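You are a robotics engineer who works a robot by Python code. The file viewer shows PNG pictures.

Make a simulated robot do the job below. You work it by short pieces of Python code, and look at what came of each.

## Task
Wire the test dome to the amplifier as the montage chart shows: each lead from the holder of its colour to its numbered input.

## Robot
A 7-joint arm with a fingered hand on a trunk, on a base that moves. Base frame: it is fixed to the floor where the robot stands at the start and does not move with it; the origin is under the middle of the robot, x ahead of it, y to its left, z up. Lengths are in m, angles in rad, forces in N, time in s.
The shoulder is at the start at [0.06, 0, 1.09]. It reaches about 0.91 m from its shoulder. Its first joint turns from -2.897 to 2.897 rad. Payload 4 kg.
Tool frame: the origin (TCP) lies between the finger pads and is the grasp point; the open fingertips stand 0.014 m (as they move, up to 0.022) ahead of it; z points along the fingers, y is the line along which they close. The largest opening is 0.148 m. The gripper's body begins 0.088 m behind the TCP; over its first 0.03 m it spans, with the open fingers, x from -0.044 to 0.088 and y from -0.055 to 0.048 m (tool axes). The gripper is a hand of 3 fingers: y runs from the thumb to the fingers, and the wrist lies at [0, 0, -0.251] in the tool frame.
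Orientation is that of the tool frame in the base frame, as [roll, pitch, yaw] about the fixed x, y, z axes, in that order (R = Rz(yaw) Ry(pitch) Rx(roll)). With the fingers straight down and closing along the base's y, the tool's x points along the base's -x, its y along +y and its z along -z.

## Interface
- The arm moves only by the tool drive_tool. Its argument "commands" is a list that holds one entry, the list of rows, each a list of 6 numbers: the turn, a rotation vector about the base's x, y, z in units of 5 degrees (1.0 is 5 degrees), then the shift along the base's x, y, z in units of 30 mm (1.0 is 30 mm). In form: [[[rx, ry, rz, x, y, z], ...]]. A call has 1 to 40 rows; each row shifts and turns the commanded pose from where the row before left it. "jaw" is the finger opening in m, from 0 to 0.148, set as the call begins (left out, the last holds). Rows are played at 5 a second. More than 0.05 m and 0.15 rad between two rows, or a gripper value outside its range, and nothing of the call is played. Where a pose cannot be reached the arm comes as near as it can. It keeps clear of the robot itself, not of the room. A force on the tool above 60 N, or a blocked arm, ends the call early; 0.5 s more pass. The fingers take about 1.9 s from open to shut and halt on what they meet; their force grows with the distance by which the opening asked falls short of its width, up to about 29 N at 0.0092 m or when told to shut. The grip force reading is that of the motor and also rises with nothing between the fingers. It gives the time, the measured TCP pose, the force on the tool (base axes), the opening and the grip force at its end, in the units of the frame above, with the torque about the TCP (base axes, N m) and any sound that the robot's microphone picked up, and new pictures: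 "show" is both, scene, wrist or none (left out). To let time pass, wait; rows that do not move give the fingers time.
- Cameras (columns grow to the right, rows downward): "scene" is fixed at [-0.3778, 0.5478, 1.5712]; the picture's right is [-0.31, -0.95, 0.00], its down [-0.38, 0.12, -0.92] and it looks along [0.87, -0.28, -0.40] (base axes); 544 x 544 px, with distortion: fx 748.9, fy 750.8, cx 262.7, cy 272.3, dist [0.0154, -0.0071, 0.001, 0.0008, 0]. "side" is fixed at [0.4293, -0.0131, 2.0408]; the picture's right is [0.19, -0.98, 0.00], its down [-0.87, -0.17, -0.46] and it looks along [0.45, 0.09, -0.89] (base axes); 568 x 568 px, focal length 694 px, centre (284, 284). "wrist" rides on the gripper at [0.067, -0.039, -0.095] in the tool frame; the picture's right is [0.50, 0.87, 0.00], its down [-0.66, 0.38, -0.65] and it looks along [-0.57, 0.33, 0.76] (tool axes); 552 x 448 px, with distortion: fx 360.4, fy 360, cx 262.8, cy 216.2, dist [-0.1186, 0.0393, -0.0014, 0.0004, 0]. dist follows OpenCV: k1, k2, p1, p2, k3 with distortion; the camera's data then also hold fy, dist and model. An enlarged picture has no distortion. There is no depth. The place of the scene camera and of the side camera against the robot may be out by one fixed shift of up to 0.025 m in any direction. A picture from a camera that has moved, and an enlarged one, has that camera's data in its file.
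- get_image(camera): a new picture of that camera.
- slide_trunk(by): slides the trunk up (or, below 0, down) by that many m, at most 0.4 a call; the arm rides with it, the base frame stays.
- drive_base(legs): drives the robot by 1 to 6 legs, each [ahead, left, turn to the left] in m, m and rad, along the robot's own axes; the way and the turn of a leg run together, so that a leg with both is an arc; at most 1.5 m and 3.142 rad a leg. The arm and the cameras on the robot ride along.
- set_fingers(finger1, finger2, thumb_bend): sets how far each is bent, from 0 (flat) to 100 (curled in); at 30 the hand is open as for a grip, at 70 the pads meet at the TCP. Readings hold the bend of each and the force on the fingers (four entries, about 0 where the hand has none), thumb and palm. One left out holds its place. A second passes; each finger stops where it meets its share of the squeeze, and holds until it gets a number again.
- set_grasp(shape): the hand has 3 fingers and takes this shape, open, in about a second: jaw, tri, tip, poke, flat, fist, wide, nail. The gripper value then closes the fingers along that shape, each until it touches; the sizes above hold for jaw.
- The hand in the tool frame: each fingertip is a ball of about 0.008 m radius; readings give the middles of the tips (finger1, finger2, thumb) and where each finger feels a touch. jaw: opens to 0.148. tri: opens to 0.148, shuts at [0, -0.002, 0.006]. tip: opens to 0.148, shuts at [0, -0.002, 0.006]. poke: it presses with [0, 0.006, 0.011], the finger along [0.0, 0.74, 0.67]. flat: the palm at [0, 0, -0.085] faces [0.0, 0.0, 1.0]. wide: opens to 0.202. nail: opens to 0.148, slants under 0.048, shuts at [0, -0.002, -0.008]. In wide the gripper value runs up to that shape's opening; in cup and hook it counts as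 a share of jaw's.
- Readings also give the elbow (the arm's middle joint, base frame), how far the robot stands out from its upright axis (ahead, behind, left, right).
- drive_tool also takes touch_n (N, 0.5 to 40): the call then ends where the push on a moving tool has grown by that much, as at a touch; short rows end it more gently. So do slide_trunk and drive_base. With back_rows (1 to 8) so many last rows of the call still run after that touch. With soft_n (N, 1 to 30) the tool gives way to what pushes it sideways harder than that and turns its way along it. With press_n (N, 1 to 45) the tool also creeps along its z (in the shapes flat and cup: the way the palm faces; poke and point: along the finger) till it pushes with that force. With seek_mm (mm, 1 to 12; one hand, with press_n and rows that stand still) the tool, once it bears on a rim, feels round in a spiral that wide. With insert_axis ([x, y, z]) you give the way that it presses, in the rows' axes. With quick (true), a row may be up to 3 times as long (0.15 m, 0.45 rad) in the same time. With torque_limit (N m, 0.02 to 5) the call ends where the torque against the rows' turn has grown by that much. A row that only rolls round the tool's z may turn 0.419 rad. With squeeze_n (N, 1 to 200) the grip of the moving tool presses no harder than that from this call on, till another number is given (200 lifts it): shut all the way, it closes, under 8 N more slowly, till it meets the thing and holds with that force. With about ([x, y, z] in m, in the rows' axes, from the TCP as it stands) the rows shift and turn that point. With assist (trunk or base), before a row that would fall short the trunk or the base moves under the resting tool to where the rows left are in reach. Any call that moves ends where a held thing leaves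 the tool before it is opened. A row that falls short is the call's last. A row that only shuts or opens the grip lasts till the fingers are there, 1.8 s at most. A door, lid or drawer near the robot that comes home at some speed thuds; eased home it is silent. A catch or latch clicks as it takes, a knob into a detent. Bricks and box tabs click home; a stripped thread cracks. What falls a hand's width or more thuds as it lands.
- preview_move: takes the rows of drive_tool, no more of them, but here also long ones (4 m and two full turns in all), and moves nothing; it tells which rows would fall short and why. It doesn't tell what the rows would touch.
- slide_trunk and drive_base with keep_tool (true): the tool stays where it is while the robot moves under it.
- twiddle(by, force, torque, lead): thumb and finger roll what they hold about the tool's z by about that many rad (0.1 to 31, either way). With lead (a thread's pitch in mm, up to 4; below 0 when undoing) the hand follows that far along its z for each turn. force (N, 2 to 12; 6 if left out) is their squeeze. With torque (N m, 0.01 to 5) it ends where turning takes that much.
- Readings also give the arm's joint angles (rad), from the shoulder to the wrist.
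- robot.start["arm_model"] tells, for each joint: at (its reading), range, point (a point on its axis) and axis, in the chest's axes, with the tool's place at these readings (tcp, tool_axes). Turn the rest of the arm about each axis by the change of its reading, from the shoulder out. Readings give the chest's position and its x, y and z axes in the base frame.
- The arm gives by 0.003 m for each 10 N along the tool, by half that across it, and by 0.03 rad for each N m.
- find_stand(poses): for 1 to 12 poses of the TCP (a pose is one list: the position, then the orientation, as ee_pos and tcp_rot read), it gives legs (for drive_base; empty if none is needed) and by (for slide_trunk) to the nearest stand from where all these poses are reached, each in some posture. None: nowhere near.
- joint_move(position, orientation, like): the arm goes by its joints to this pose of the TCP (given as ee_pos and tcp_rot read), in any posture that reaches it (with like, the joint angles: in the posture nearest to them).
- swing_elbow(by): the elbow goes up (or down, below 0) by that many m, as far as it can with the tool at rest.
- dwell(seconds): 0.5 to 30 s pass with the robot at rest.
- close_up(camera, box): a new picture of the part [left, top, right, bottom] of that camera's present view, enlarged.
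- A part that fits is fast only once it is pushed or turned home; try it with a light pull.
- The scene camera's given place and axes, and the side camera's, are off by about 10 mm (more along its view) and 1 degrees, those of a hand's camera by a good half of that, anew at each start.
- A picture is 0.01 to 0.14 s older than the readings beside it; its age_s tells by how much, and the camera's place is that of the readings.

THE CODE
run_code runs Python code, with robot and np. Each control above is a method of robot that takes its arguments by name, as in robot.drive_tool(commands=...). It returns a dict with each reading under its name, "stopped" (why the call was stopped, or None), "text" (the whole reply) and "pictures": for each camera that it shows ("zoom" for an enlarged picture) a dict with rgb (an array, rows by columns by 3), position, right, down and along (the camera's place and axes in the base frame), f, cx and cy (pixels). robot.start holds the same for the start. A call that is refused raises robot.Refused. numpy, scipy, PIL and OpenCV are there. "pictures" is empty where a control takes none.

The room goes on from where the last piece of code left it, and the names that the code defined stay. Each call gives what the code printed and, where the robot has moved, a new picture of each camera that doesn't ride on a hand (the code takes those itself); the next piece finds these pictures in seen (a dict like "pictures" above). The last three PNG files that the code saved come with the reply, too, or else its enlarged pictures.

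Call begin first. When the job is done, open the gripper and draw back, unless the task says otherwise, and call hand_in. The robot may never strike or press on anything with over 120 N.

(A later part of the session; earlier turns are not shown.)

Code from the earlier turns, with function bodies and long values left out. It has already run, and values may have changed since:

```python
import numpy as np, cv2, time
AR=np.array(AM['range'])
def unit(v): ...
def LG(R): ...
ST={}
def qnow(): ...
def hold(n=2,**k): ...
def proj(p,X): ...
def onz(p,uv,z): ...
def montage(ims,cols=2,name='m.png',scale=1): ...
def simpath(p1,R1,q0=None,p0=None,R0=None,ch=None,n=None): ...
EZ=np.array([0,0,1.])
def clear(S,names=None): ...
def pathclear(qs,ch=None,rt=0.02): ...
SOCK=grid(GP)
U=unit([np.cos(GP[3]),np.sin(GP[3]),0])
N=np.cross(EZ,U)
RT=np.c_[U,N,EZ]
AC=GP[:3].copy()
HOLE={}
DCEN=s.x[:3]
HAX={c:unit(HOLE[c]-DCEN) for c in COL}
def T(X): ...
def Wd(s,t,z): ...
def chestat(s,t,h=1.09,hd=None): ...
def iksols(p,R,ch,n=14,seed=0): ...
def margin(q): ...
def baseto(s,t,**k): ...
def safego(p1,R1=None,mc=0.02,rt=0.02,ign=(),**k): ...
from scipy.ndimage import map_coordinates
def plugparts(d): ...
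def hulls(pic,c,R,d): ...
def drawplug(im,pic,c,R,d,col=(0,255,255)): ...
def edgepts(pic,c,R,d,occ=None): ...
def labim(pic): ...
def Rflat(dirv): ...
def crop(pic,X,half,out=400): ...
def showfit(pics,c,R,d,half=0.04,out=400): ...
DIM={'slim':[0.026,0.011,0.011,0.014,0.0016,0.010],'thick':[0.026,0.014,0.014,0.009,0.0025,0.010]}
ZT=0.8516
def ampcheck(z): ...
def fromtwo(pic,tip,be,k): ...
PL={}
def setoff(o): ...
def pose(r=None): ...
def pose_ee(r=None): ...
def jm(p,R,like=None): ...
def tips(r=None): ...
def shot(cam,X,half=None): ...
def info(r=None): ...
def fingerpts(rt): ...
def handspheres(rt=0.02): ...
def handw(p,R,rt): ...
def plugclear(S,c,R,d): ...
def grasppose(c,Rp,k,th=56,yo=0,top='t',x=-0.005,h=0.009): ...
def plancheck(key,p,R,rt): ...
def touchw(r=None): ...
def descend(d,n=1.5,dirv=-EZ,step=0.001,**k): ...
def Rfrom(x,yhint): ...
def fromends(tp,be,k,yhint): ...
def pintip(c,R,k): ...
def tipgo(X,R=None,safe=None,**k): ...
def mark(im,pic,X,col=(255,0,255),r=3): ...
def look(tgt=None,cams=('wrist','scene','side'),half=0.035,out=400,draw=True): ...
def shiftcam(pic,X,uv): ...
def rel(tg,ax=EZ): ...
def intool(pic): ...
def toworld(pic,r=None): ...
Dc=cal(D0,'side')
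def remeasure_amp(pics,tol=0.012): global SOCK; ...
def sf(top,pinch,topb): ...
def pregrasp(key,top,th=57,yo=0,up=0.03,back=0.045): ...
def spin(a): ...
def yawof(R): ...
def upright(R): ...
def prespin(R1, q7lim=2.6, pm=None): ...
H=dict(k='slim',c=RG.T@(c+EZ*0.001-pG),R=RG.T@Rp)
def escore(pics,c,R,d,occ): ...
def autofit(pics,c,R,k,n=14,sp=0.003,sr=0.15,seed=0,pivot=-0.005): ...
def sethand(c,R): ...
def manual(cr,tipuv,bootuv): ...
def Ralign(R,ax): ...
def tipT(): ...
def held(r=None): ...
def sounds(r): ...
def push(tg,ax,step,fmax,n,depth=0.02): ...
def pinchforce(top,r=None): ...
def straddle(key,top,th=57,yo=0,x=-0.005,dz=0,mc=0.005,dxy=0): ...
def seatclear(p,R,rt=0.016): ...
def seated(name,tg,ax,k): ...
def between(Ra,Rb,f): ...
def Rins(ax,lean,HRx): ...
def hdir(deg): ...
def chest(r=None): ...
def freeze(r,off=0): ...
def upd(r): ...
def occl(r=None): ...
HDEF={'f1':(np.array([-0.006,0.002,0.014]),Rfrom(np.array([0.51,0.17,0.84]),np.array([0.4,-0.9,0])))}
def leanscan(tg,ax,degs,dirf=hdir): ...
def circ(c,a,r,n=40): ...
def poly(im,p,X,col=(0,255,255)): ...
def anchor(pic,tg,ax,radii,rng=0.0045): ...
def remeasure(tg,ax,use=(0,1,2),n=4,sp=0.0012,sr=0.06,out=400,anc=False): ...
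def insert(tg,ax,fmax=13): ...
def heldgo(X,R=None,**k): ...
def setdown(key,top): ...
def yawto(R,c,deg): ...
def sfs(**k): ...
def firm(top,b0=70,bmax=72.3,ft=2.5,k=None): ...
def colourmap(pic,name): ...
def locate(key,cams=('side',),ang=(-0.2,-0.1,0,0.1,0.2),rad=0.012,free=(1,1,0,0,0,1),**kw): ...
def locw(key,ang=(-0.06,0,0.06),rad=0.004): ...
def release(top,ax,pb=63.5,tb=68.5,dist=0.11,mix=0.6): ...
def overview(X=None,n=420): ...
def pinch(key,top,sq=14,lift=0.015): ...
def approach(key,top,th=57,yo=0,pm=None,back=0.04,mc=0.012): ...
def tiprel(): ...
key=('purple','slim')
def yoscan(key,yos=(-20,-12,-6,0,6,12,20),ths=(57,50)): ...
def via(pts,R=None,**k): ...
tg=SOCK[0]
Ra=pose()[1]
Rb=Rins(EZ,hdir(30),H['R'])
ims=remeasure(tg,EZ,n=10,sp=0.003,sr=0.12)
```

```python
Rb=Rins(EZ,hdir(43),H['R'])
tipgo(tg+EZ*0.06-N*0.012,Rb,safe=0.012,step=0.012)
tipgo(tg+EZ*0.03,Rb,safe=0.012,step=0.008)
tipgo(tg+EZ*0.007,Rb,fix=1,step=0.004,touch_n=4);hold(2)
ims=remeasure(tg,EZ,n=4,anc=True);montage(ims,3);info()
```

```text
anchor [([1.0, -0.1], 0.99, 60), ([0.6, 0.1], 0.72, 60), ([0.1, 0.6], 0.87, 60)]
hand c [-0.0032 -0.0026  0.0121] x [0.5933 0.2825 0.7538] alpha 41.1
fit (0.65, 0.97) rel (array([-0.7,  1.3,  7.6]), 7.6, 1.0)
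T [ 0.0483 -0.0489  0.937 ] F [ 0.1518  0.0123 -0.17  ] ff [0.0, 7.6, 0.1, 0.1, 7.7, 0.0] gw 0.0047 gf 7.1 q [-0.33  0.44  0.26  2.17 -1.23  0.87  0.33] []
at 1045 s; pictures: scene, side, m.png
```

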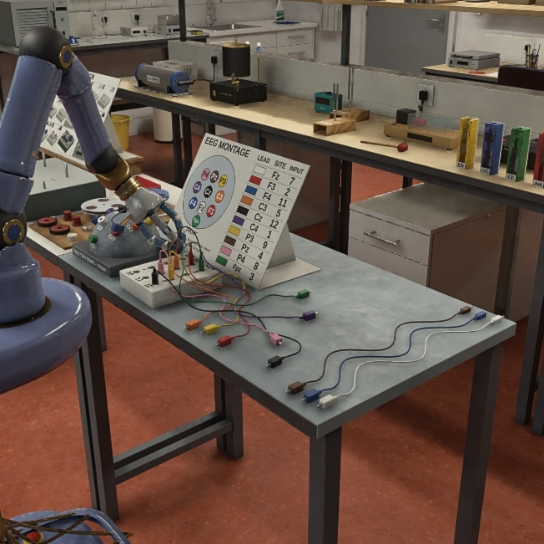

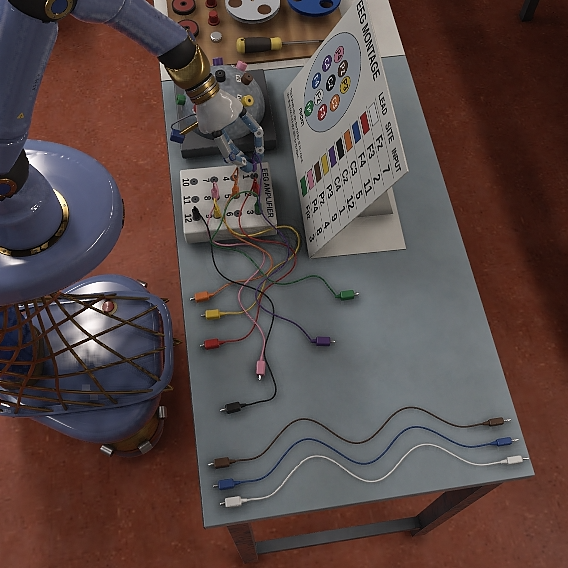

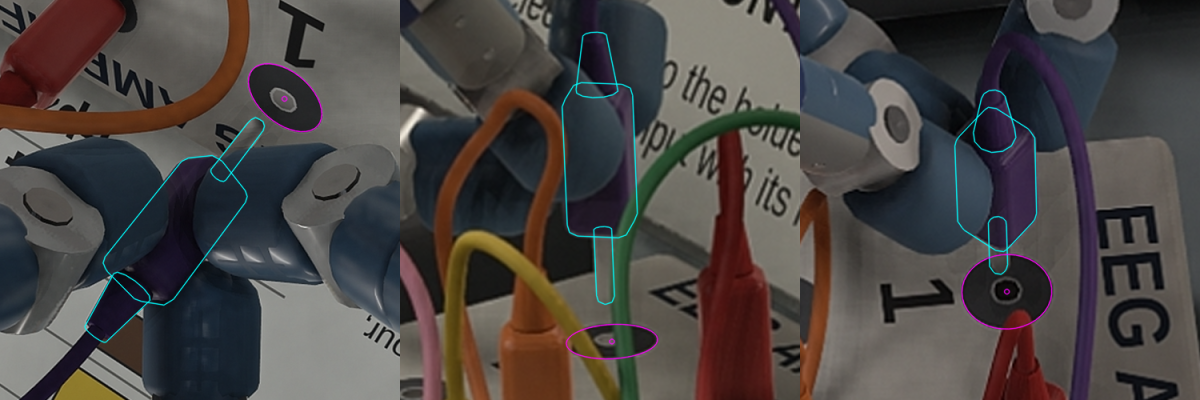

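```python
ok=insert(tg,EZ);print(ok);_,_,ims=look(tg);info()
if ok:
    ok=release('f1',EZ,pb=64.5,mix=0.4);print(ok)
    if ok:
        seated('purple',tg,EZ,'slim');del PL[key]
        safego(pose()[0]+EZ*0.08);safego(Wd(-0.05,0.12,1.18),upright(pose()[1]));hold(1)
        ims+=overview(n=400)
montage(ims,3)
```

```text
(array([0.1, 0.4, 1.5]), 1.5, 0.4)
(array([ 1. ,  0.4, -1. ]), -1.0, 0.4) Fax 0.6 lat 0.2 0.0 7.7 7.7  
(array([ 0.8,  0.9, -2.3]), -2.3, 0.3) Fax -1.2 lat 0.4 0.0 7.6 7.7  
(array([ 0.8,  0.6, -3.2]), -3.2, 0.3) Fax 0.6 lat 0.6 0.0 7.7 7.9  
(array([ 0.6,  0.5, -5.5]), -5.5, 0.4) Fax 3.0 lat 0.9 0.0 7.9 8.3  
(array([ 1.3,  1.2, -8.2]), -8.2, 0.3) Fax 2.3 lat 1.1 0.0 8.1 8.0  
(array([ 1.2,  0.3, -8.5]), -8.5, 0.2) Fax 3.5 lat 1.0 0.1 8.3 8.3  
(array([ 1.3,  0.4, -9.9]), -9.9, 0.2) Fax 5.5 lat 0.8 0.0 8.2 8.6  
(array([  1. ,   0.8, -11.9]), -11.9, 0.2) Fax 7.3 lat 0.8 0.0 9.0 8.6  
(array([  0.9,   0.6, -15.1]), -15.1, 0.3) Fax 5.9 lat 0.6 0.1 9.0 8.9 snap 
True
T [ 0.0499 -0.0491  0.9142] F [0.1909 0.5688 5.9   ] ff [0.1, 9.0, 0.0, 0.0, 8.9, 0.0] gw 0.0052 gf 9.3 q [-0.36  0.5   0.24  2.18 -1.31  0.85  0.44] [('heard', 'snap')]
opened [-0.5045  0.6967  3.5   ] [3.6, 0.1, 0.0, 0.1, 0.0, 0.1]
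up None [ 0.3474 -0.2221  0.1   ] 
up None [0.476  0.7896 0.7   ] 
True
at 1067 s; pictures: scene, side, m.png
```

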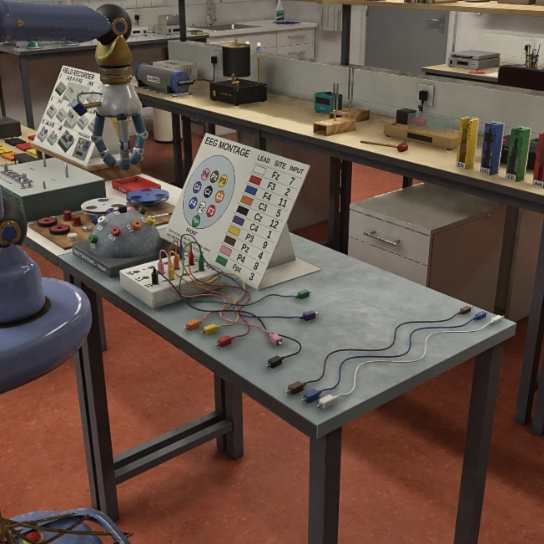

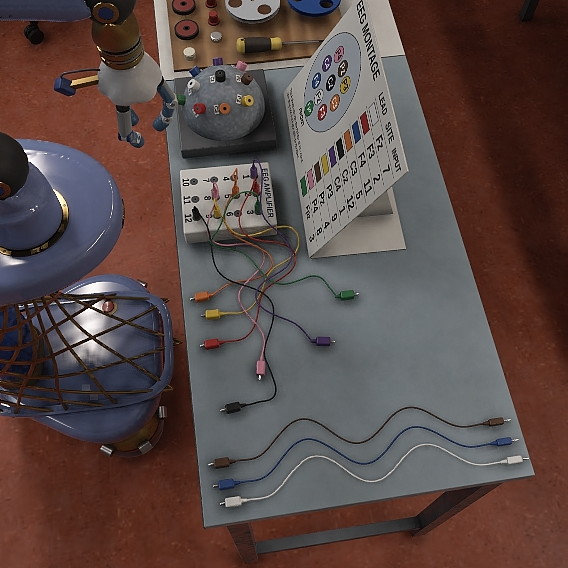

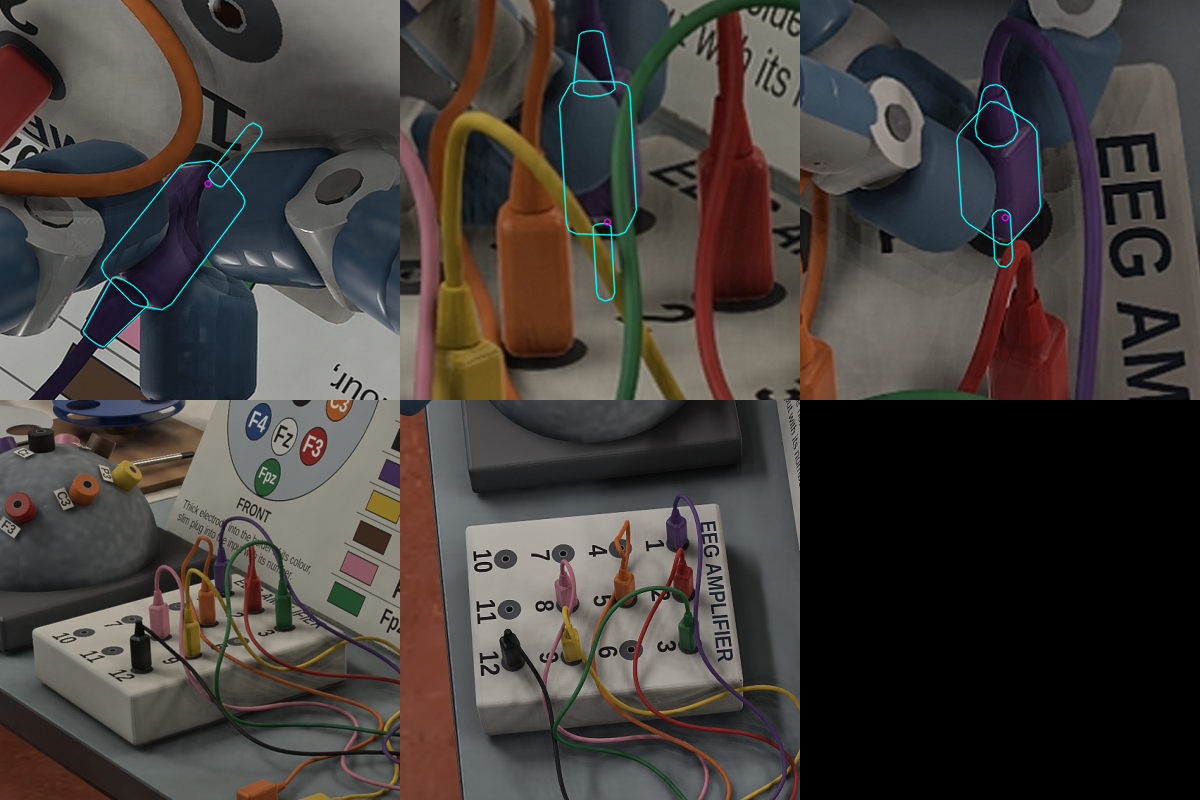

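```python
def seed(key,uv,deg):
    c=onz(Dc,uv,ZT+DIM[key[1]][2]/2);PL[key]=(c,Rflat(hdir(deg)))
key=('purple','thick');seed(key,(324,341),-95)
ims=locate(key,ang=(-0.3,-0.15,0,0.15,0.3))
def dlean(col):
    ax=HAX[col];up=EZ-ax*(ax@EZ)
    up=unit(up) if np.linalg.norm(up)>0.1 else unit(U-ax*(ax@U))
    return lambda dg:up*np.cos(np.radians(dg))+np.cross(ax,up)*np.sin(np.radians(dg))
def domescan(col,degs=range(-180,180,30),ch=None):
    ax=HAX[col];tg=HOLE[col];ch=ch or chest()
    for dg in degs:
        R=Rins(ax,dlean(col)(dg),H['R']);p=tg-ax*0.009-R@pintip(H['c'],H['R'],'thick');S=handw(p,R,0.015)
        hc=min((np.linalg.norm(S[:,:3]-(HOLE[o]-HAX[o]*0.006),axis=1)-S[:,3]-0.012).min() for o in HOLE if o!=col)
        so=iksols(p,R,ch,n=5);so.sort(key=lambda q:-margin(q))
        print(dg,'handdir',(-RT.T@R[:,2]).round(2),'holders %.3f seat %.3f'%(hc,seatclear(p,R)),{k:round(v,3) for k,v in clear(S).items() if v<0.04 and k!='dome'},len(so),so[0].round(1) if so else '')
H['c'],H['R']=HDEF['f1'];domescan('purple')
montage([shot('side',Wd(-0.22,-0.04,ZT),85),shot('scene',Wd(-0.22,-0.04,ZT),75),shot('side',DCEN+EZ*0.05,55),shot('scene',DCEN+EZ*0.05,48)],2)
```

```text
('purple', 'thick') at [-0.3117 -0.1456  0.8586] moved [-0.6  1.9  0. ] dir -100 edge 0.65 col 0.39
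-180 handdir [0.98 0.01 0.22] holders 0.034 seat 0.263 {'next': 0.001} 0 
-150 handdir [0.92 0.3  0.27] holders 0.034 seat 0.262 {'next': 0.023} 0 
-120 handdir [0.76 0.5  0.41] holders 0.025 seat 0.258 {} 5 [-1.2  1.  -0.1  1.1 -0.8  1.7 -0.4]
-90 handdir [0.55 0.57 0.61] holders 0.015 seat 0.256 {} 5 [-1.1  0.8 -0.   1.5 -0.9  1.4 -0.7]
-60 handdir [0.35 0.49 0.8 ] holders 0.017 seat 0.252 {} 3 [-1.   0.6  0.1  1.6 -0.8  1.1 -1.3]
-30 handdir [0.2  0.28 0.94] holders 0.029 seat 0.244 {} 2 [-0.8  0.5  0.1  1.6 -0.5  1.  -2. ]
0 handdir [0.15 0.   0.99] holders 0.030 seat 0.237 {} 5 [-0.2  0.8  0.9  1.4 -0.7  1.4 -2.4]
30 handdir [ 0.21 -0.28  0.94] holders 0.030 seat 0.236 {} 5 [-1.   1.  -0.7  1.   0.5  1.7  2.7]
60 handdir [ 0.36 -0.48  0.8 ] holders 0.018 seat 0.242 {} 0 
90 handdir [ 0.57 -0.56  0.61] holders 0.013 seat 0.252 {'next': 0.028} 0 
120 handdir [ 0.78 -0.48  0.41] holders 0.022 seat 0.258 {'next': -0.002, 'nextchart': 0.038} 0 
150 handdir [ 0.92 -0.27  0.27] holders 0.033 seat 0.260 {'next': -0.012, 'nextchart': 0.033} 0
at 1067 s; pictures: m.png
```

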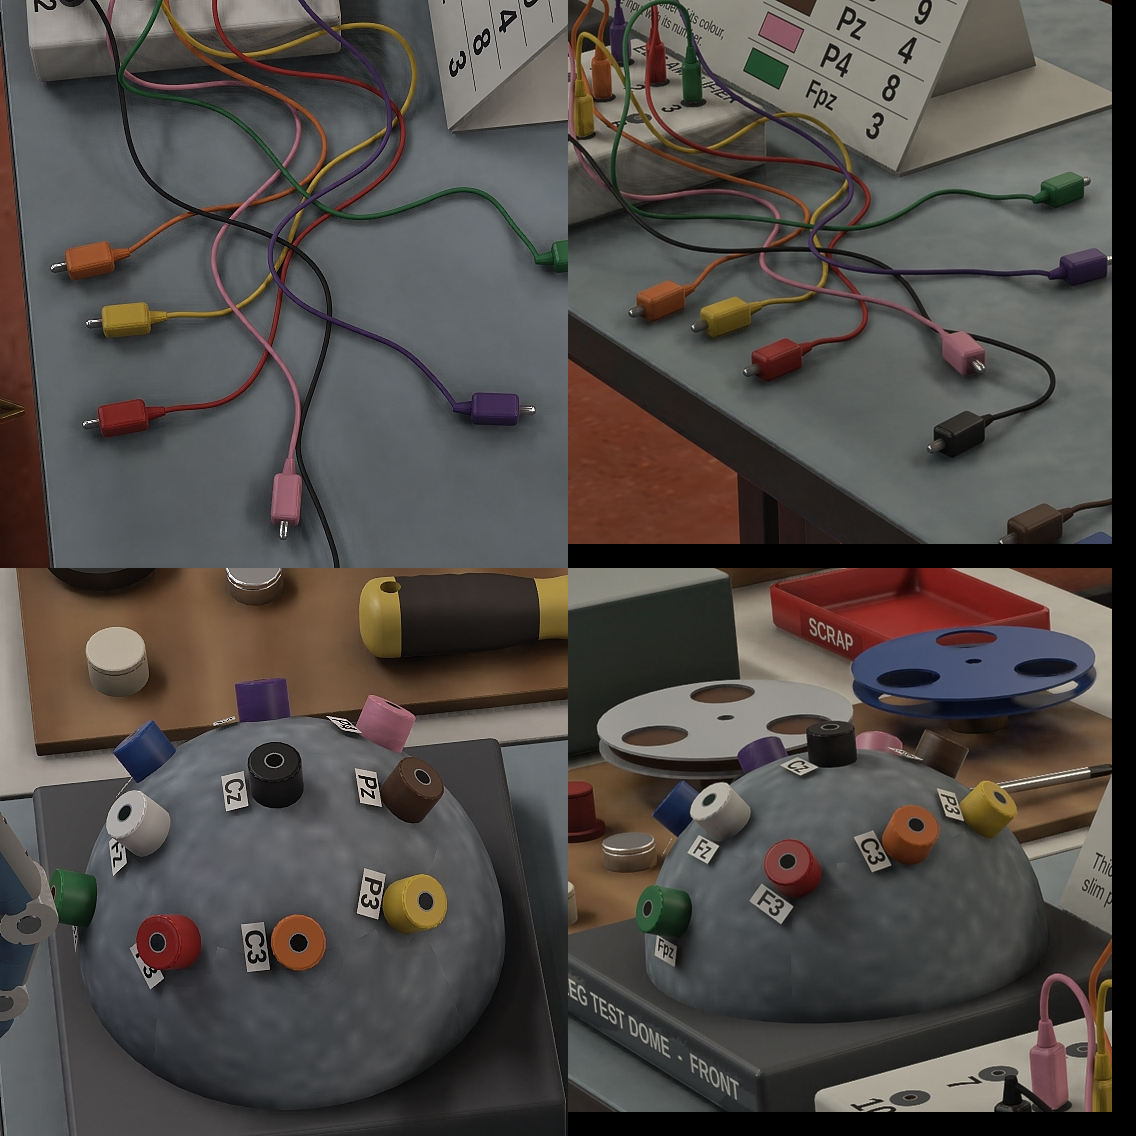

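```python
ims=approach(key,'f1',57,0,pm=Wd(-0.25,-0.02,1.10))
ok=straddle(key,'f1',57,0,x=-0.005);print(ok)
if ok:
    ok=pinch(key,'f1');print(ok)
    H['c'],H['R']=HDEF['f1']
    ims+=look()[2];info()
montage(ims,4)
```

```text
check ({}, {'table': 0.0014})
T [-0.3036 -0.1013  0.9001] F [-0.1738  0.0794 -0.09  ] ff [0.0, 0.1, 0.0, 0.0, 0.1, 0.1] gw 0.0267 gf 0.1 q [ 0.4   0.7  -0.36  2.19  2.39  0.9  -1.65] []
('purple', 'thick') at [-0.311  -0.1446  0.8566] moved [0.7 1.  0. ] dir -98 edge 0.71 col 0.28
straddle tips z [0.8581 0.8588] touch [None, None, array([-0.2941, -0.1464,  0.8488])] [0.1, 0.1, 0.0, 0.0, 0.8, 0.0]
True
narrow ([3.6, 3.6], 0.0)
shut ([8.7, 8.5], 2.6) [[0.0038, 0.002, 0.0007], [-0.0119, 0.0081, 0.0042], [-0.0001, -0.0131, 0.0048]]
frozen ([9.2, 9.2], 0.1) [None, array([-0.3167, -0.1403,  0.8612]), array([-0.3019, -0.1414,  0.8599])]
lifted ([9.0, 9.1], 0.0) [[0.012, 0.0064, 0.0029], [-0.0119, 0.0093, 0.005], [-0.0001, -0.0131, 0.0048]] 
True
T [-0.3105 -0.1389  0.8825] F [ 0.244   0.2556 -0.17  ] ff [0.0, 9.0, 0.0, 0.0, 9.1, 0.0] gw 0.0093 gf 8.6 q [ 0.39  0.79 -0.35  2.05  2.38  0.87 -1.61] []
at 1093 s; pictures: scene, side, m.png
```

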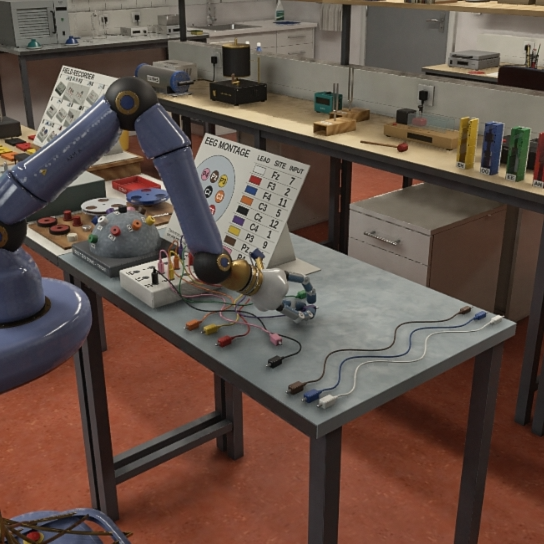

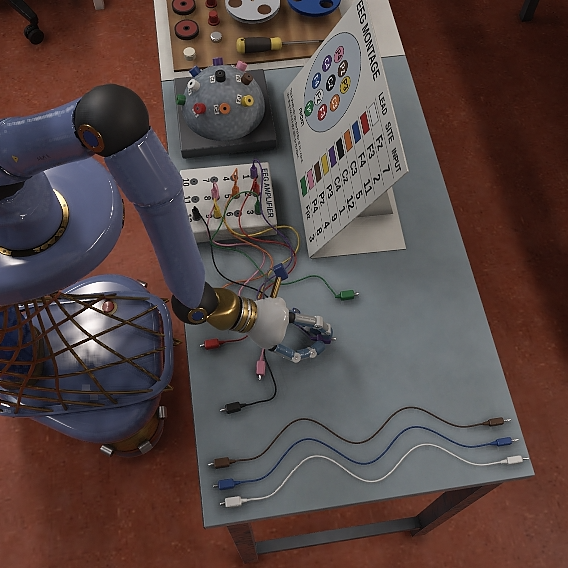

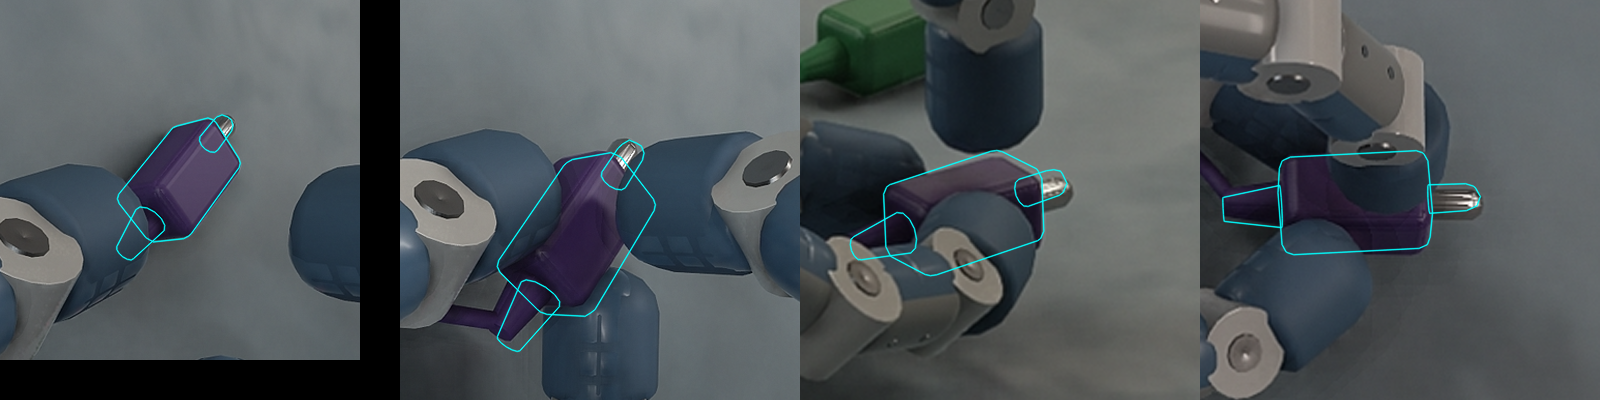

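```python
print(AR.round(2).tolist())
col='purple';tg=HOLE[col];ax=HAX[col];Ra=pose()[1];Rb=Rins(ax,dlean(col)(-105),H['R']);print(np.degrees(np.linalg.norm(LG(Rb@Ra.T))),RT.T@LG(Rb@Ra.T))
def simway(W,ch=None,q=None):
    ch=ch or chest();q=qnow() if q is None else q
    for p,R in W:
        qs,e=simpath(p,R,q0=q,ch=ch);q=qs[-1];c=pathclear(qs,ch);print(T(p).round(2),'e %.3f'%e,q.round(2),{k:v for k,v in c.items() if v<0.05})
    return q
W=[(Wd(-0.28,-0.11,1.0),Ra),(Wd(-0.2,-0.09,1.17),between(Ra,Rb,0.15)),(Wd(-0.02,-0.09,1.30),between(Ra,Rb,0.35)),(Wd(0.16,-0.12,1.25),between(Ra,Rb,0.6)),(Wd(0.28,-0.13,1.12),between(Ra,Rb,0.85)),(Wd(0.36,-0.07,1.06),Rb),(tg+ax*0.05-Rb@tipT(),Rb)]
q=simway(W);print();q=simway(W[3:],ch=chestat(0.15,0.44,1.092),q=simway(W[:3]))
```

```text
[[-2.86, 2.86], [-1.47, 2.06], [-2.57, 2.57], [0.03, 2.57], [-2.86, 2.86], [-2.01, 2.01], [-3.0, 3.0]]
160.54483741827784 [-1.1068 -1.9559 -1.6735]
[-0.28 -0.11  1.  ] e 0.000 [ 0.34  0.39 -0.37  2.22  2.18  0.67 -1.45] {'table': 0.036}
[-0.2  -0.09  1.17] e 0.000 [ 0.19 -0.15 -0.25  2.3   2.08  0.22 -0.82] {}
[-0.02 -0.09  1.3 ] e 0.000 [ 0.85 -0.52  0.83  2.08  2.8  -0.3  -0.49] {}
[ 0.16 -0.12  1.25] e 0.000 [ 1.35 -0.81  1.57  1.66  2.8  -0.76  0.64] {}
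[ 0.28 -0.13  1.12] e 0.000 [ 1.73 -1.02  2.11  1.11  2.8  -1.26  1.54] {}
[ 0.36 -0.07  1.06] e 0.000 [ 1.83 -1.15  2.38  0.73  2.8  -1.61  2.05] {}
[0.35 0.   1.02] e 0.000 [ 1.62 -1.07  2.39  1.1   2.8  -1.48  2.23] {}

[-0.28 -0.11  1.  ] e 0.000 [ 0.34  0.39 -0.37  2.22  2.18  0.67 -1.45] {'table': 0.036}
[-0.2  -0.09  1.17] e 0.000 [ 0.19 -0.15 -0.25  2.3   2.08  0.22 -0.82] {}
[-0.02 -0.09  1.3 ] e 0.000 [ 0.85 -0.52  0.83  2.08  2.8  -0.3  -0.49] {}
[ 0.16 -0.12  1.25] e 0.000 [ 1.34 -0.7   1.26  2.03  2.8  -0.32  0.42] {}
[ 0.28 -0.13  1.12] e 0.000 [ 1.56 -0.89  1.79  1.78  2.8  -0.73  1.47] {}
[ 0.36 -0.07  1.06] e 0.000 [ 1.54 -0.87  2.03  1.67  2.8  -1.    2.05] {}
[0.35 0.   1.02] e 0.000 [ 1.35 -0.87  2.03  1.9   2.8  -0.95  2.2 ] {}
at 1093 s; pictures: none, as the robot has not moved
```

```python
safego(pose()[0]+EZ*0.06,mc=0.003,step=0.015)
Rm=Rins(EZ,hdir(-80),H['R'])
simway([(Wd(-0.27,-0.12,1.02),Ra)]+[(Wd(-0.25,-0.11,1.06),between(Ra,Rm,f)) for f in (0.1,0.2,0.3,0.4,0.5,0.6)])
safego(Wd(-0.27,-0.12,1.02),Ra);safego(Wd(-0.25,-0.11,1.06),between(Ra,Rm,0.3));info()
safego(Wd(-0.23,-0.10,1.09),between(Ra,Rm,0.55));info()
```

```text
[-0.27 -0.12  1.02] e 0.000 [ 0.31  0.35 -0.36  2.2   2.15  0.6  -1.38] {}
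[-0.25 -0.11  1.06] e 0.000 [ 0.31  0.19 -0.28  2.12  1.46  0.36 -0.71] {}
[-0.25 -0.11  1.06] e 0.000 [ 0.19  0.21 -0.38  1.99  0.85  0.43 -0.09] {}
[-0.25 -0.11  1.06] e 0.000 [ 0.07  0.28 -0.5   1.85  0.54  0.61  0.22] {}
[-0.25 -0.11  1.06] e 0.000 [ 0.02  0.36 -0.55  1.7   0.39  0.81  0.36] {}
[-0.25 -0.11  1.06] e 0.000 [ 0.01  0.46 -0.57  1.53  0.31  1.02  0.43] {}
[-0.25 -0.11  1.06] e 0.000 [ 0.02  0.57 -0.58  1.34  0.26  1.23  0.46] {}
T [-0.2489 -0.1087  1.0592] F [ 0.2519 -0.5065  0.5   ] ff [0.1, 8.7, 0.0, 0.1, 8.7, 0.1] gw 0.0092 gf 8.4 q [ 0.01  0.28 -0.56  1.87  0.58  0.6   0.19] []
T [-0.2292 -0.1007  1.0911] F [-0.3799 -0.189  -0.7   ] ff [0.1, 8.7, 0.0, 0.1, 8.6, 0.0] gw 0.0092 gf 8.5 q [-0.08  0.46 -0.65  1.44  0.27  1.19  0.48] []
at 1100 s; pictures: scene, side
```

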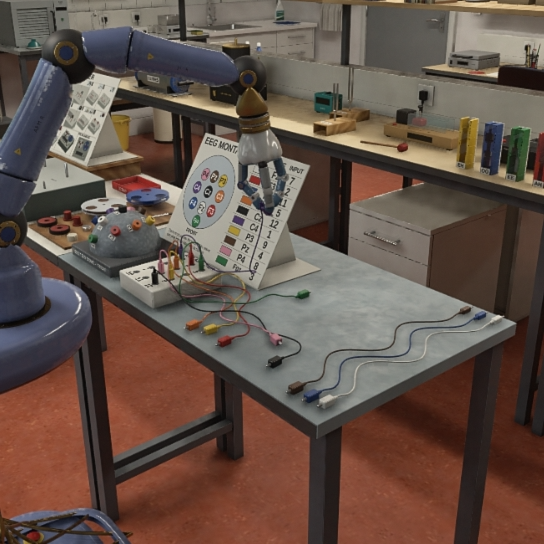

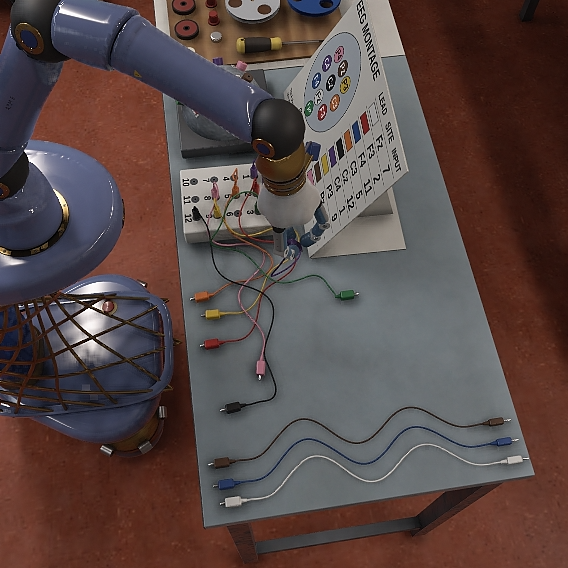

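```python
Ra=pose()[1]
W=[(Wd(-0.16,-0.08,1.19),between(Ra,Rb,0.15)),(Wd(-0.02,-0.08,1.27),between(Ra,Rb,0.4)),(Wd(0.15,-0.11,1.24),between(Ra,Rb,0.6)),(Wd(0.28,-0.13,1.12),between(Ra,Rb,0.85)),(Wd(0.36,-0.07,1.06),Rb),(tg+ax*0.05-Rb@tipT(),Rb)]
simway(W)
for p,R in W[:3]:
    r=safego(p,R,step=0.02);assert not r['stopped']
hold(2);info()
montage(overview(AC+U*0.06+EZ*0.12,n=500),2)
```

```text
[-0.16 -0.08  1.19] e 0.000 [-0.28  0.37 -0.62  1.25 -0.02  1.51  0.36] {}
[-0.02 -0.08  1.27] e 0.000 [-0.56  0.49 -0.49  0.9  -0.36  1.89 -0.02] {}
[ 0.15 -0.11  1.24] e 0.015 [-0.97  0.92 -1.13  0.59 -0.    1.95 -0.56] {}
[ 0.28 -0.13  1.12] e 0.003 [-0.98  1.26 -1.    0.22 -0.07  1.93 -0.97] {}
[ 0.36 -0.07  1.06] e 0.016 [-1.11  1.43 -1.73  0.09  0.65  1.95 -1.26] {}
[0.35 0.   1.02] e 0.060 [-1.17  1.48 -1.03  0.09  0.    1.95 -1.11] {}
ik err 0.015236442784329405
PREVIEW: would fall short: row 8, 9 (row 8: joint 6 at its end (1 is at the shoulder); short by 0.013 m and 0.035 rad; the last pose is in reach with the trunk moved by 0.05 m; with assist the robot looks for a place from which the rows are in reach)
fingertips at the last pose, as now bent (base frame): [[1.333, 0.183, 1.23], [1.325, 0.166, 1.243], [1.313, 0.188, 1.243]]
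Traceback (most recent call last):
  File "code142", line 5, in <module>
    r=safego(p,R,step=0.02);assert not r['stopped']
RuntimeError: preview
at 1104 s; pictures: scene, side
```

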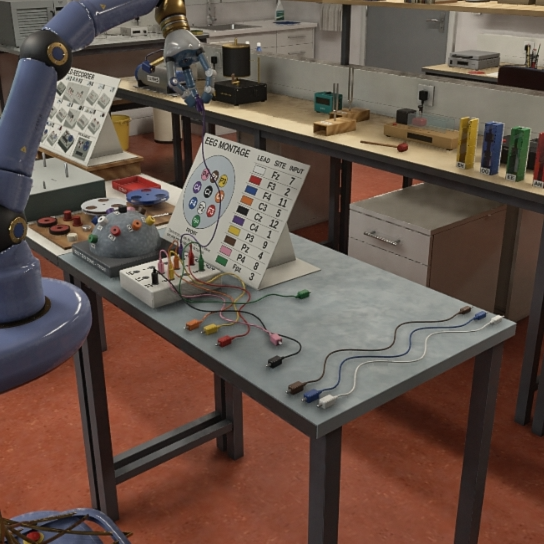

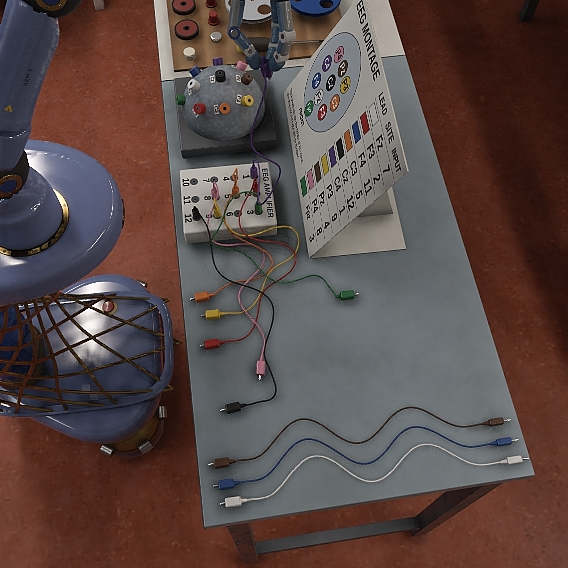

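```python
r=baseto(0.15,0.44);hold(2);info();print(T(chest()[0]))
Ra=pose()[1]
W=[(Wd(0.2,-0.12,1.21),between(Ra,Rb,0.3)),(Wd(0.28,-0.13,1.11),between(Ra,Rb,0.7)),(Wd(0.36,-0.07,1.06),Rb),(tg+ax*0.05-Rb@tipT(),Rb)]
simway(W)
```

```text
T [ 0.1572 -0.08    1.2676] F [-0.2844  0.0955 -0.48  ] ff [0.0, 8.8, 0.0, 0.0, 8.9, 0.0] gw 0.0092 gf 8.6 q [-0.55  0.5  -0.47  0.9  -0.37  1.9  -0.02] []
[0.1479 0.4402 1.0918]
[ 0.2  -0.12  1.21] e 0.000 [-0.66  0.58 -0.39  1.03 -0.56  1.72 -0.31] {}
[ 0.28 -0.13  1.11] e 0.000 [-0.84  0.62 -0.28  1.38 -0.81  1.43 -0.53] {}
[ 0.36 -0.07  1.06] e 0.000 [-1.02  0.57 -0.18  1.66 -0.97  1.32 -0.66] {}
[0.35 0.   1.02] e 0.000 [-1.12  0.54 -0.14  1.89 -0.95  1.3  -0.44] {}
at 1107 s; pictures: scene, side
```

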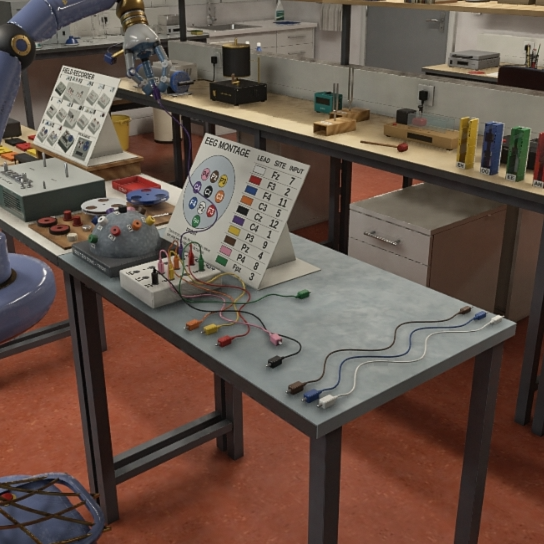

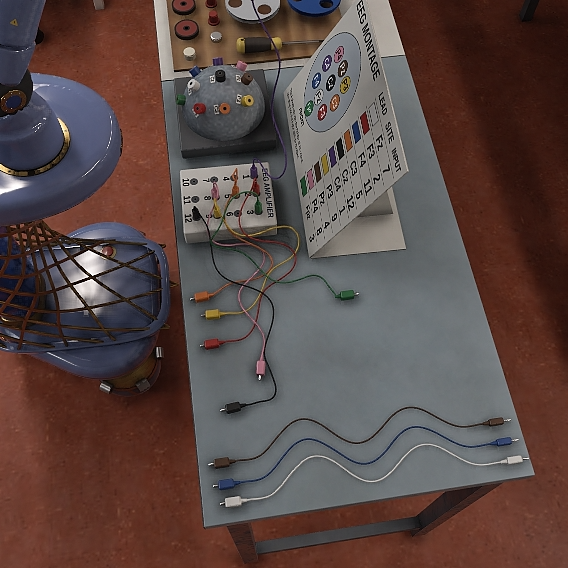

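```python
for p,R in W:
    r=safego(p,R,step=0.015,mc=0.015);assert not r['stopped']
hold(2);info()
ims=remeasure(tg,ax,n=10,sp=0.003,sr=0.12);print(tiprel())
montage(ims+overview(DCEN+EZ*0.06-U*0.03,n=400),3)
```

```text
T [0.3555 0.0022 1.0165] F [ 0.2816  0.0532 -0.25  ] ff [0.1, 8.9, 0.0, 0.0, 8.7, 0.1] gw 0.0092 gf 8.6 q [-1.1   0.54 -0.12  1.89 -0.96  1.31 -0.44] []
hand c [-0.0046 -0.0022  0.0138] x [0.4891 0.2547 0.8342] alpha 33.5
fit (0.62, 0.94) rel (array([34. , -0.5, 36.7]), 50.0, 2.3)
[[  1.2   0.7  21.6]
 [ -8.6 -12.7   4.8]
 [ -8.1  11.8   3.7]]
at 1116 s; pictures: scene, side, m.png
```

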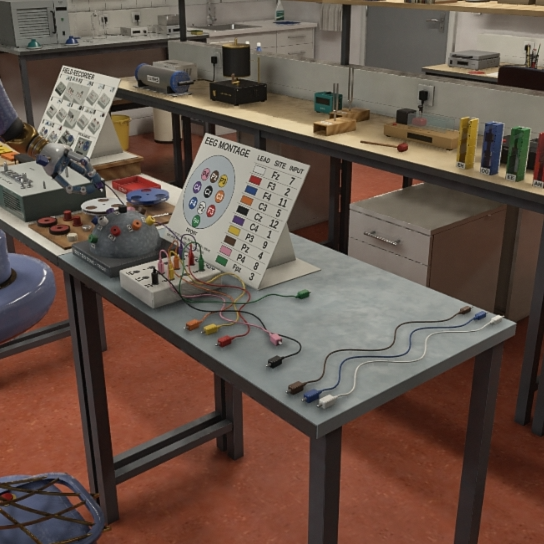

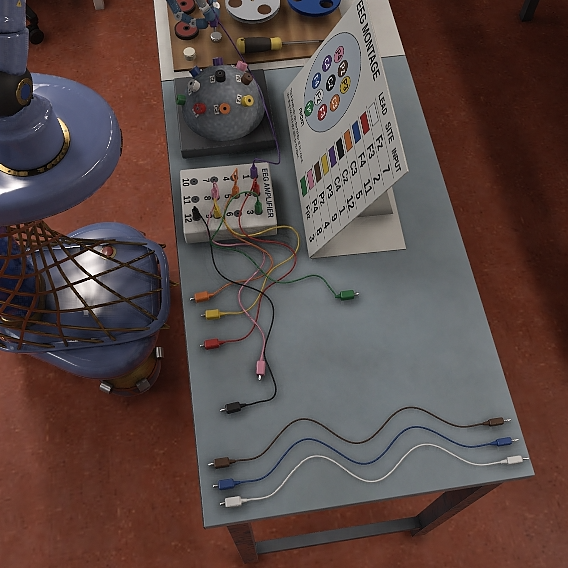

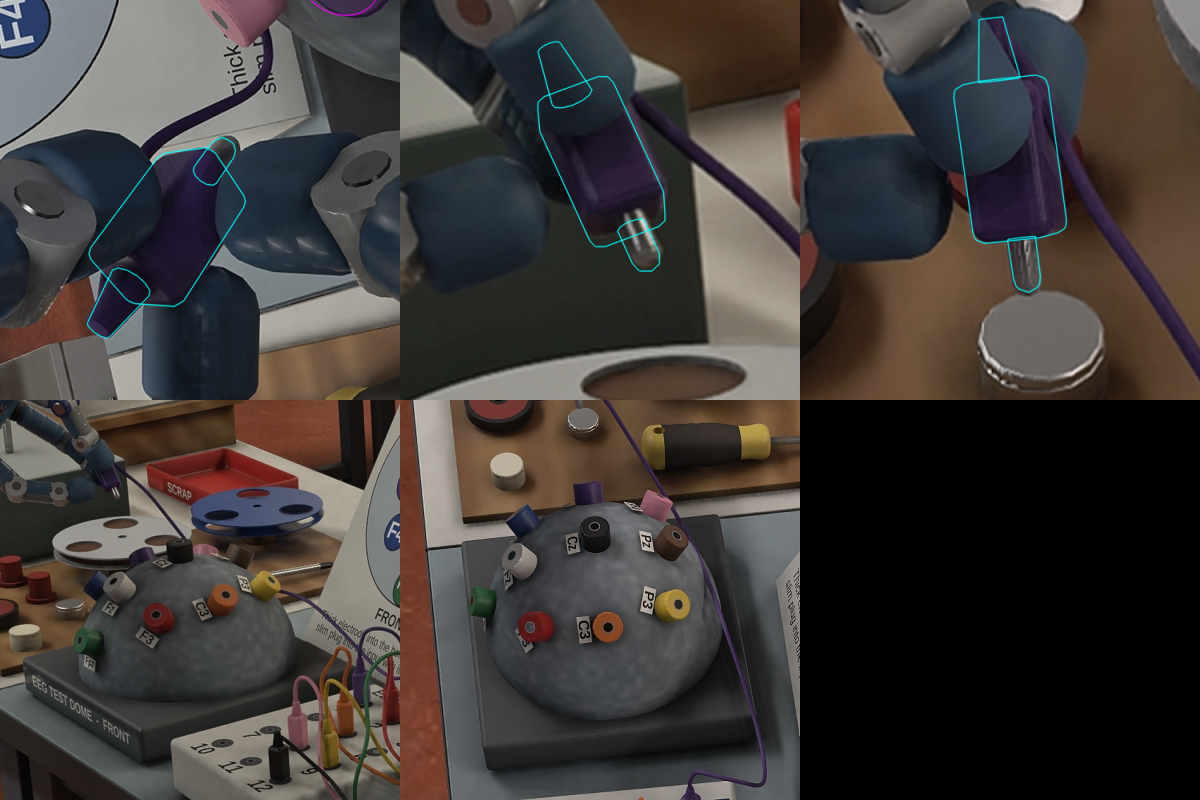

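```python
src='''
def holderedges(pic,tg,ax,r=0.0099,h=0.009):
    o=pic['position'];v=unit(o-tg);face=v@ax;out=[]
    def ring(r_,sel=None):
        X=circ(tg,ax,r_,61)[:-1];u=proj(pic,X);t=np.roll(u,-1,0)-np.roll(u,1,0);n=np.c_[t[:,1],-t[:,0]];n/=np.linalg.norm(n,axis=1)[:,None]
        k=np.ones(60,bool) if sel is None else sel(X);return X[k],n[k]
    if face>0.15:out+=[ring(r,lambda X:(X-tg)@v<0.003*1),ring(0.0032)]
    else:out.append(ring(r,lambda X:((X-tg)@(v-ax*face))*(1 if face<0 else -1)>0))
    e=unit(np.cross(ax,v));a2=np.diff(proj(pic,np.array([tg,tg+ax*0.01])),axis=0)[0];a2/=np.linalg.norm(a2)
    for sg in(-1,1):
        X=tg+sg*e*r-ax*np.linspace(0.001,h,16)[:,None];out.append((X,np.tile([a2[1],-a2[0]],(16,1))))
    return np.vstack([x for x,n in out]),np.vstack([n for x,n in out])
def anchor_h(pic,tg,ax,rng=0.005,heldocc=True):
    sc=pic['f']/((tg-pic['position'])@pic['along']);L=labim(pic);occ=occl();o=pic['position']
    if heldocc:
        c_,R_=held();occ=np.vstack([occ,[[*(c_+R_[:,0]*s),0.0095] for s in(-0.008,0,0.008)],[[*(c_+R_[:,0]*0.018),0.0035]]])
    occ=np.vstack([occ,[[*DCEN,0.086]]])
    X,n=holderedges(pic,tg,ax);v=X-o;dd=np.linalg.norm(v,axis=1);v/=dd[:,None];ok=np.ones(len(X),bool)
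    for s in occ:
        if np.linalg.norm(s[:3]-o)<s[3]+0.02:continue
        tt=v@(s[:3]-o);ok&=~((np.linalg.norm(o+v*tt[:,None]-s[:3],axis=1)<s[3])&(tt<dd)&(tt>0))
    u=proj(pic,X);A=(u+n*0.0003*sc)[ok];B=(u-n*0.0003*sc)[ok]
    if len(A)<14:return pic,None
    m=int(rng*sc);g=np.arange(-m,m+1);G=np.stack(np.meshgrid(g,g),-1).reshape(-1,1,2)
    f=lambda P:np.stack([map_coordinates(L[...,i],[P[...,1],P[...,0]],order=1,mode='nearest') for i in range(3)],-1)
    s=np.tanh(np.linalg.norm(f(A+G)-f(B+G),axis=2)/10).mean(1);j=(s-0.02*np.linalg.norm(G[:,0],axis=1)/sc/0.001).argmax();d=G[j,0]
    if s[j]<0.4:return pic,None
    o=dict(pic);o['cx']=pic['cx']+d[0];o['cy']=pic['cy']+d[1];return o,((d/sc*1000).round(1).tolist(),round(float(s[j]),2),len(A))
def remeasure_h(tg,ax,use=(0,1,2),n=4,sp=0.0012,sr=0.06,out=500):
    pics,cr,_=look(None,out=500,half=0.04)
    a=[anchor_h(o,tg,ax) for o in cr];cr=[x[0] for x in a];print('anchor',[x[1] for x in a])
    use=[i for i in use if a[i][1] is not None]
    if len(use)<2:use=[0,1,2]
    c_,R_,q=autofit([cr[i] for i in use],*held(),H['k'],n=n,sp=sp,sr=sr);sethand(c_,R_);d=pintip(c_,R_,H['k'])-tg
    print('use',use,'fit',q,'rel',rel(tg,ax),'lat',(RT.T@(d-ax*(d@ax))*1000).round(1))
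    ims=[]
    for o in cr:
        im=o['rgb'].copy();drawplug(im,o,c_,R_,DIM[H['k']])
        for u in proj(o,holderedges(o,tg,ax)[0])[::2]:cv2.circle(im,tuple(np.round(u).astype(int)),1,(0,255,0),-1)
        ims.append(im)
    ST['cr']=cr
    return ims
def tiprel():
    c,R=held();return ((tips()-c)@R*1000).round(1)
'''
exec(src);open('lib5.py','w').write(src)
tipgo(tg+ax*0.010,Ralign(pose()[1],ax),fix=1,step=0.005,touch_n=4);hold(2)
ims=remeasure_h(tg,ax);montage(ims,3);info()
```

```text
anchor [([2.1, -0.2], 0.82, 129), ([-0.2, -0.3], 0.83, 62), ([-0.3, 1.1], 0.86, 62)]
hand c [-0.0057 -0.0039  0.0132] x [0.5058 0.2513 0.8252] alpha 34.4
use [0, 1, 2] fit (0.69, 0.86) rel (array([ 7.5, -0. ,  8.4]), 11.2, 1.0) lat [-0.2 -0.1  0.2]
T [0.3298 0.0025 0.9856] F [-0.0223 -0.098  -0.09  ] ff [0.2, 9.0, 0.0, 0.1, 8.8, 0.0] gw 0.0092 gf 9.0 q [-1.08  0.58 -0.13  1.96 -0.98  1.26 -0.38] []
at 1119 s; pictures: scene, side, m.png
```

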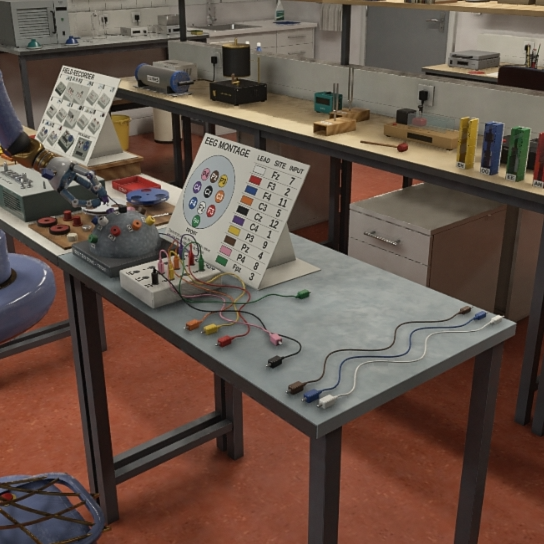

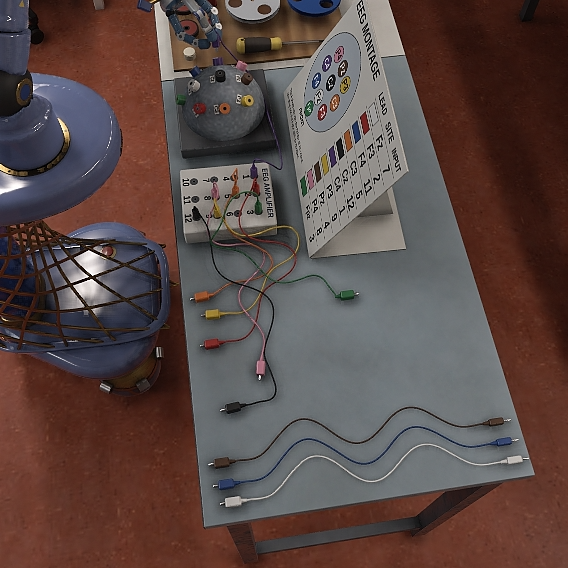

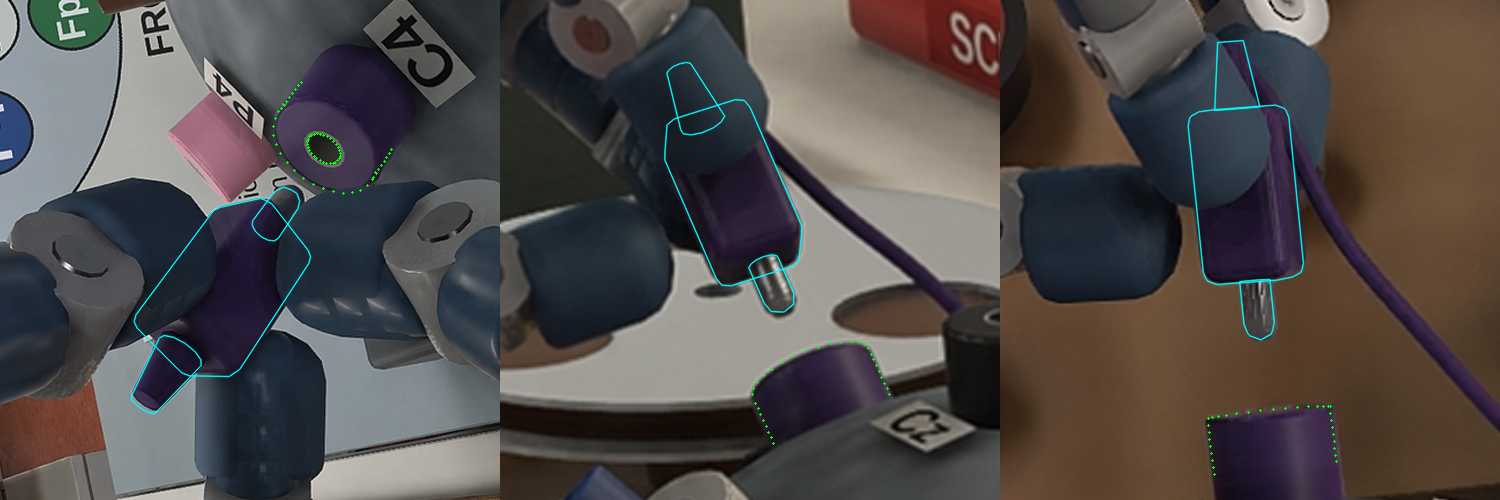

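```python
d0=shot('side',DCEN+EZ*0.04,55)
ok=insert(tg,ax);print(ok);_,_,ims=look(tg);info()
d1=shot('side',DCEN+EZ*0.04,55)
def shiftof(a,b,box=(80,420,560,560)):
    g=lambda p:cv2.cvtColor(p['rgb'],cv2.COLOR_RGB2GRAY).astype(np.float32)[box[1]:box[3],box[0]:box[2]]
    return np.round(cv2.phaseCorrelate(cv2.GaussianBlur(g(a),(0,0),1.5),cv2.GaussianBlur(g(b),(0,0),1.5),cv2.createHanningWindow(g(a).shape[::-1],cv2.CV_32F))[0],2)
print([anchor_h(d1,HOLE[c],HAX[c],heldocc=False)[1] for c in ('orange','red','yellow','black')])
montage(ims,3)
```

```text
(array([ 1.6, -0.4,  2.3]), 2.8, 0.1)
(array([-0. , -1.3,  0.9]), 0.7, 0.1) Fax 1.4 lat 0.9 0.1 9.0 9.0  
(array([-0.8, -0.8, -1.1]), -1.4, 0.1) Fax 1.6 lat 0.2 0.0 9.2 9.5  
(array([-1.3, -0.7, -1.7]), -2.1, 0.1) Fax 2.9 lat 0.9 0.1 9.2 9.6  
(array([-2.6, -1.2, -2.5]), -3.6, 0.1) Fax 5.5 lat 1.2 0.1 9.9 10.0  
(array([-3.4, -1.2, -4.1]), -5.3, 0.3) Fax 8.2 lat 1.1 0.0 10.1 10.7  
(array([-4.6, -1.3, -5.5]), -7.2, 0.3) Fax 6.1 lat 1.0 0.0 10.1 10.6  
(array([-6.6, -1.7, -6.6]), -9.4, 0.3) Fax 6.8 lat 1.3 0.0 10.1 10.7 snap 
True
T [0.3155 0.0014 0.9704] F [4.2402 1.3194 5.3   ] ff [0.0, 10.1, 0.0, 0.0, 10.7, 0.0] gw 0.0093 gf 9.9 q [-1.08  0.6  -0.14  2.01 -1.03  1.21 -0.31] [('heard', 'snap')]
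[([-0.4, -0.4], 0.89, 152), ([0.0, -0.4], 0.81, 133), ([0.4, -0.4], 0.93, 133), ([0.0, 0.0], 0.82, 131)]
at 1127 s; pictures: scene, side, m.png
```

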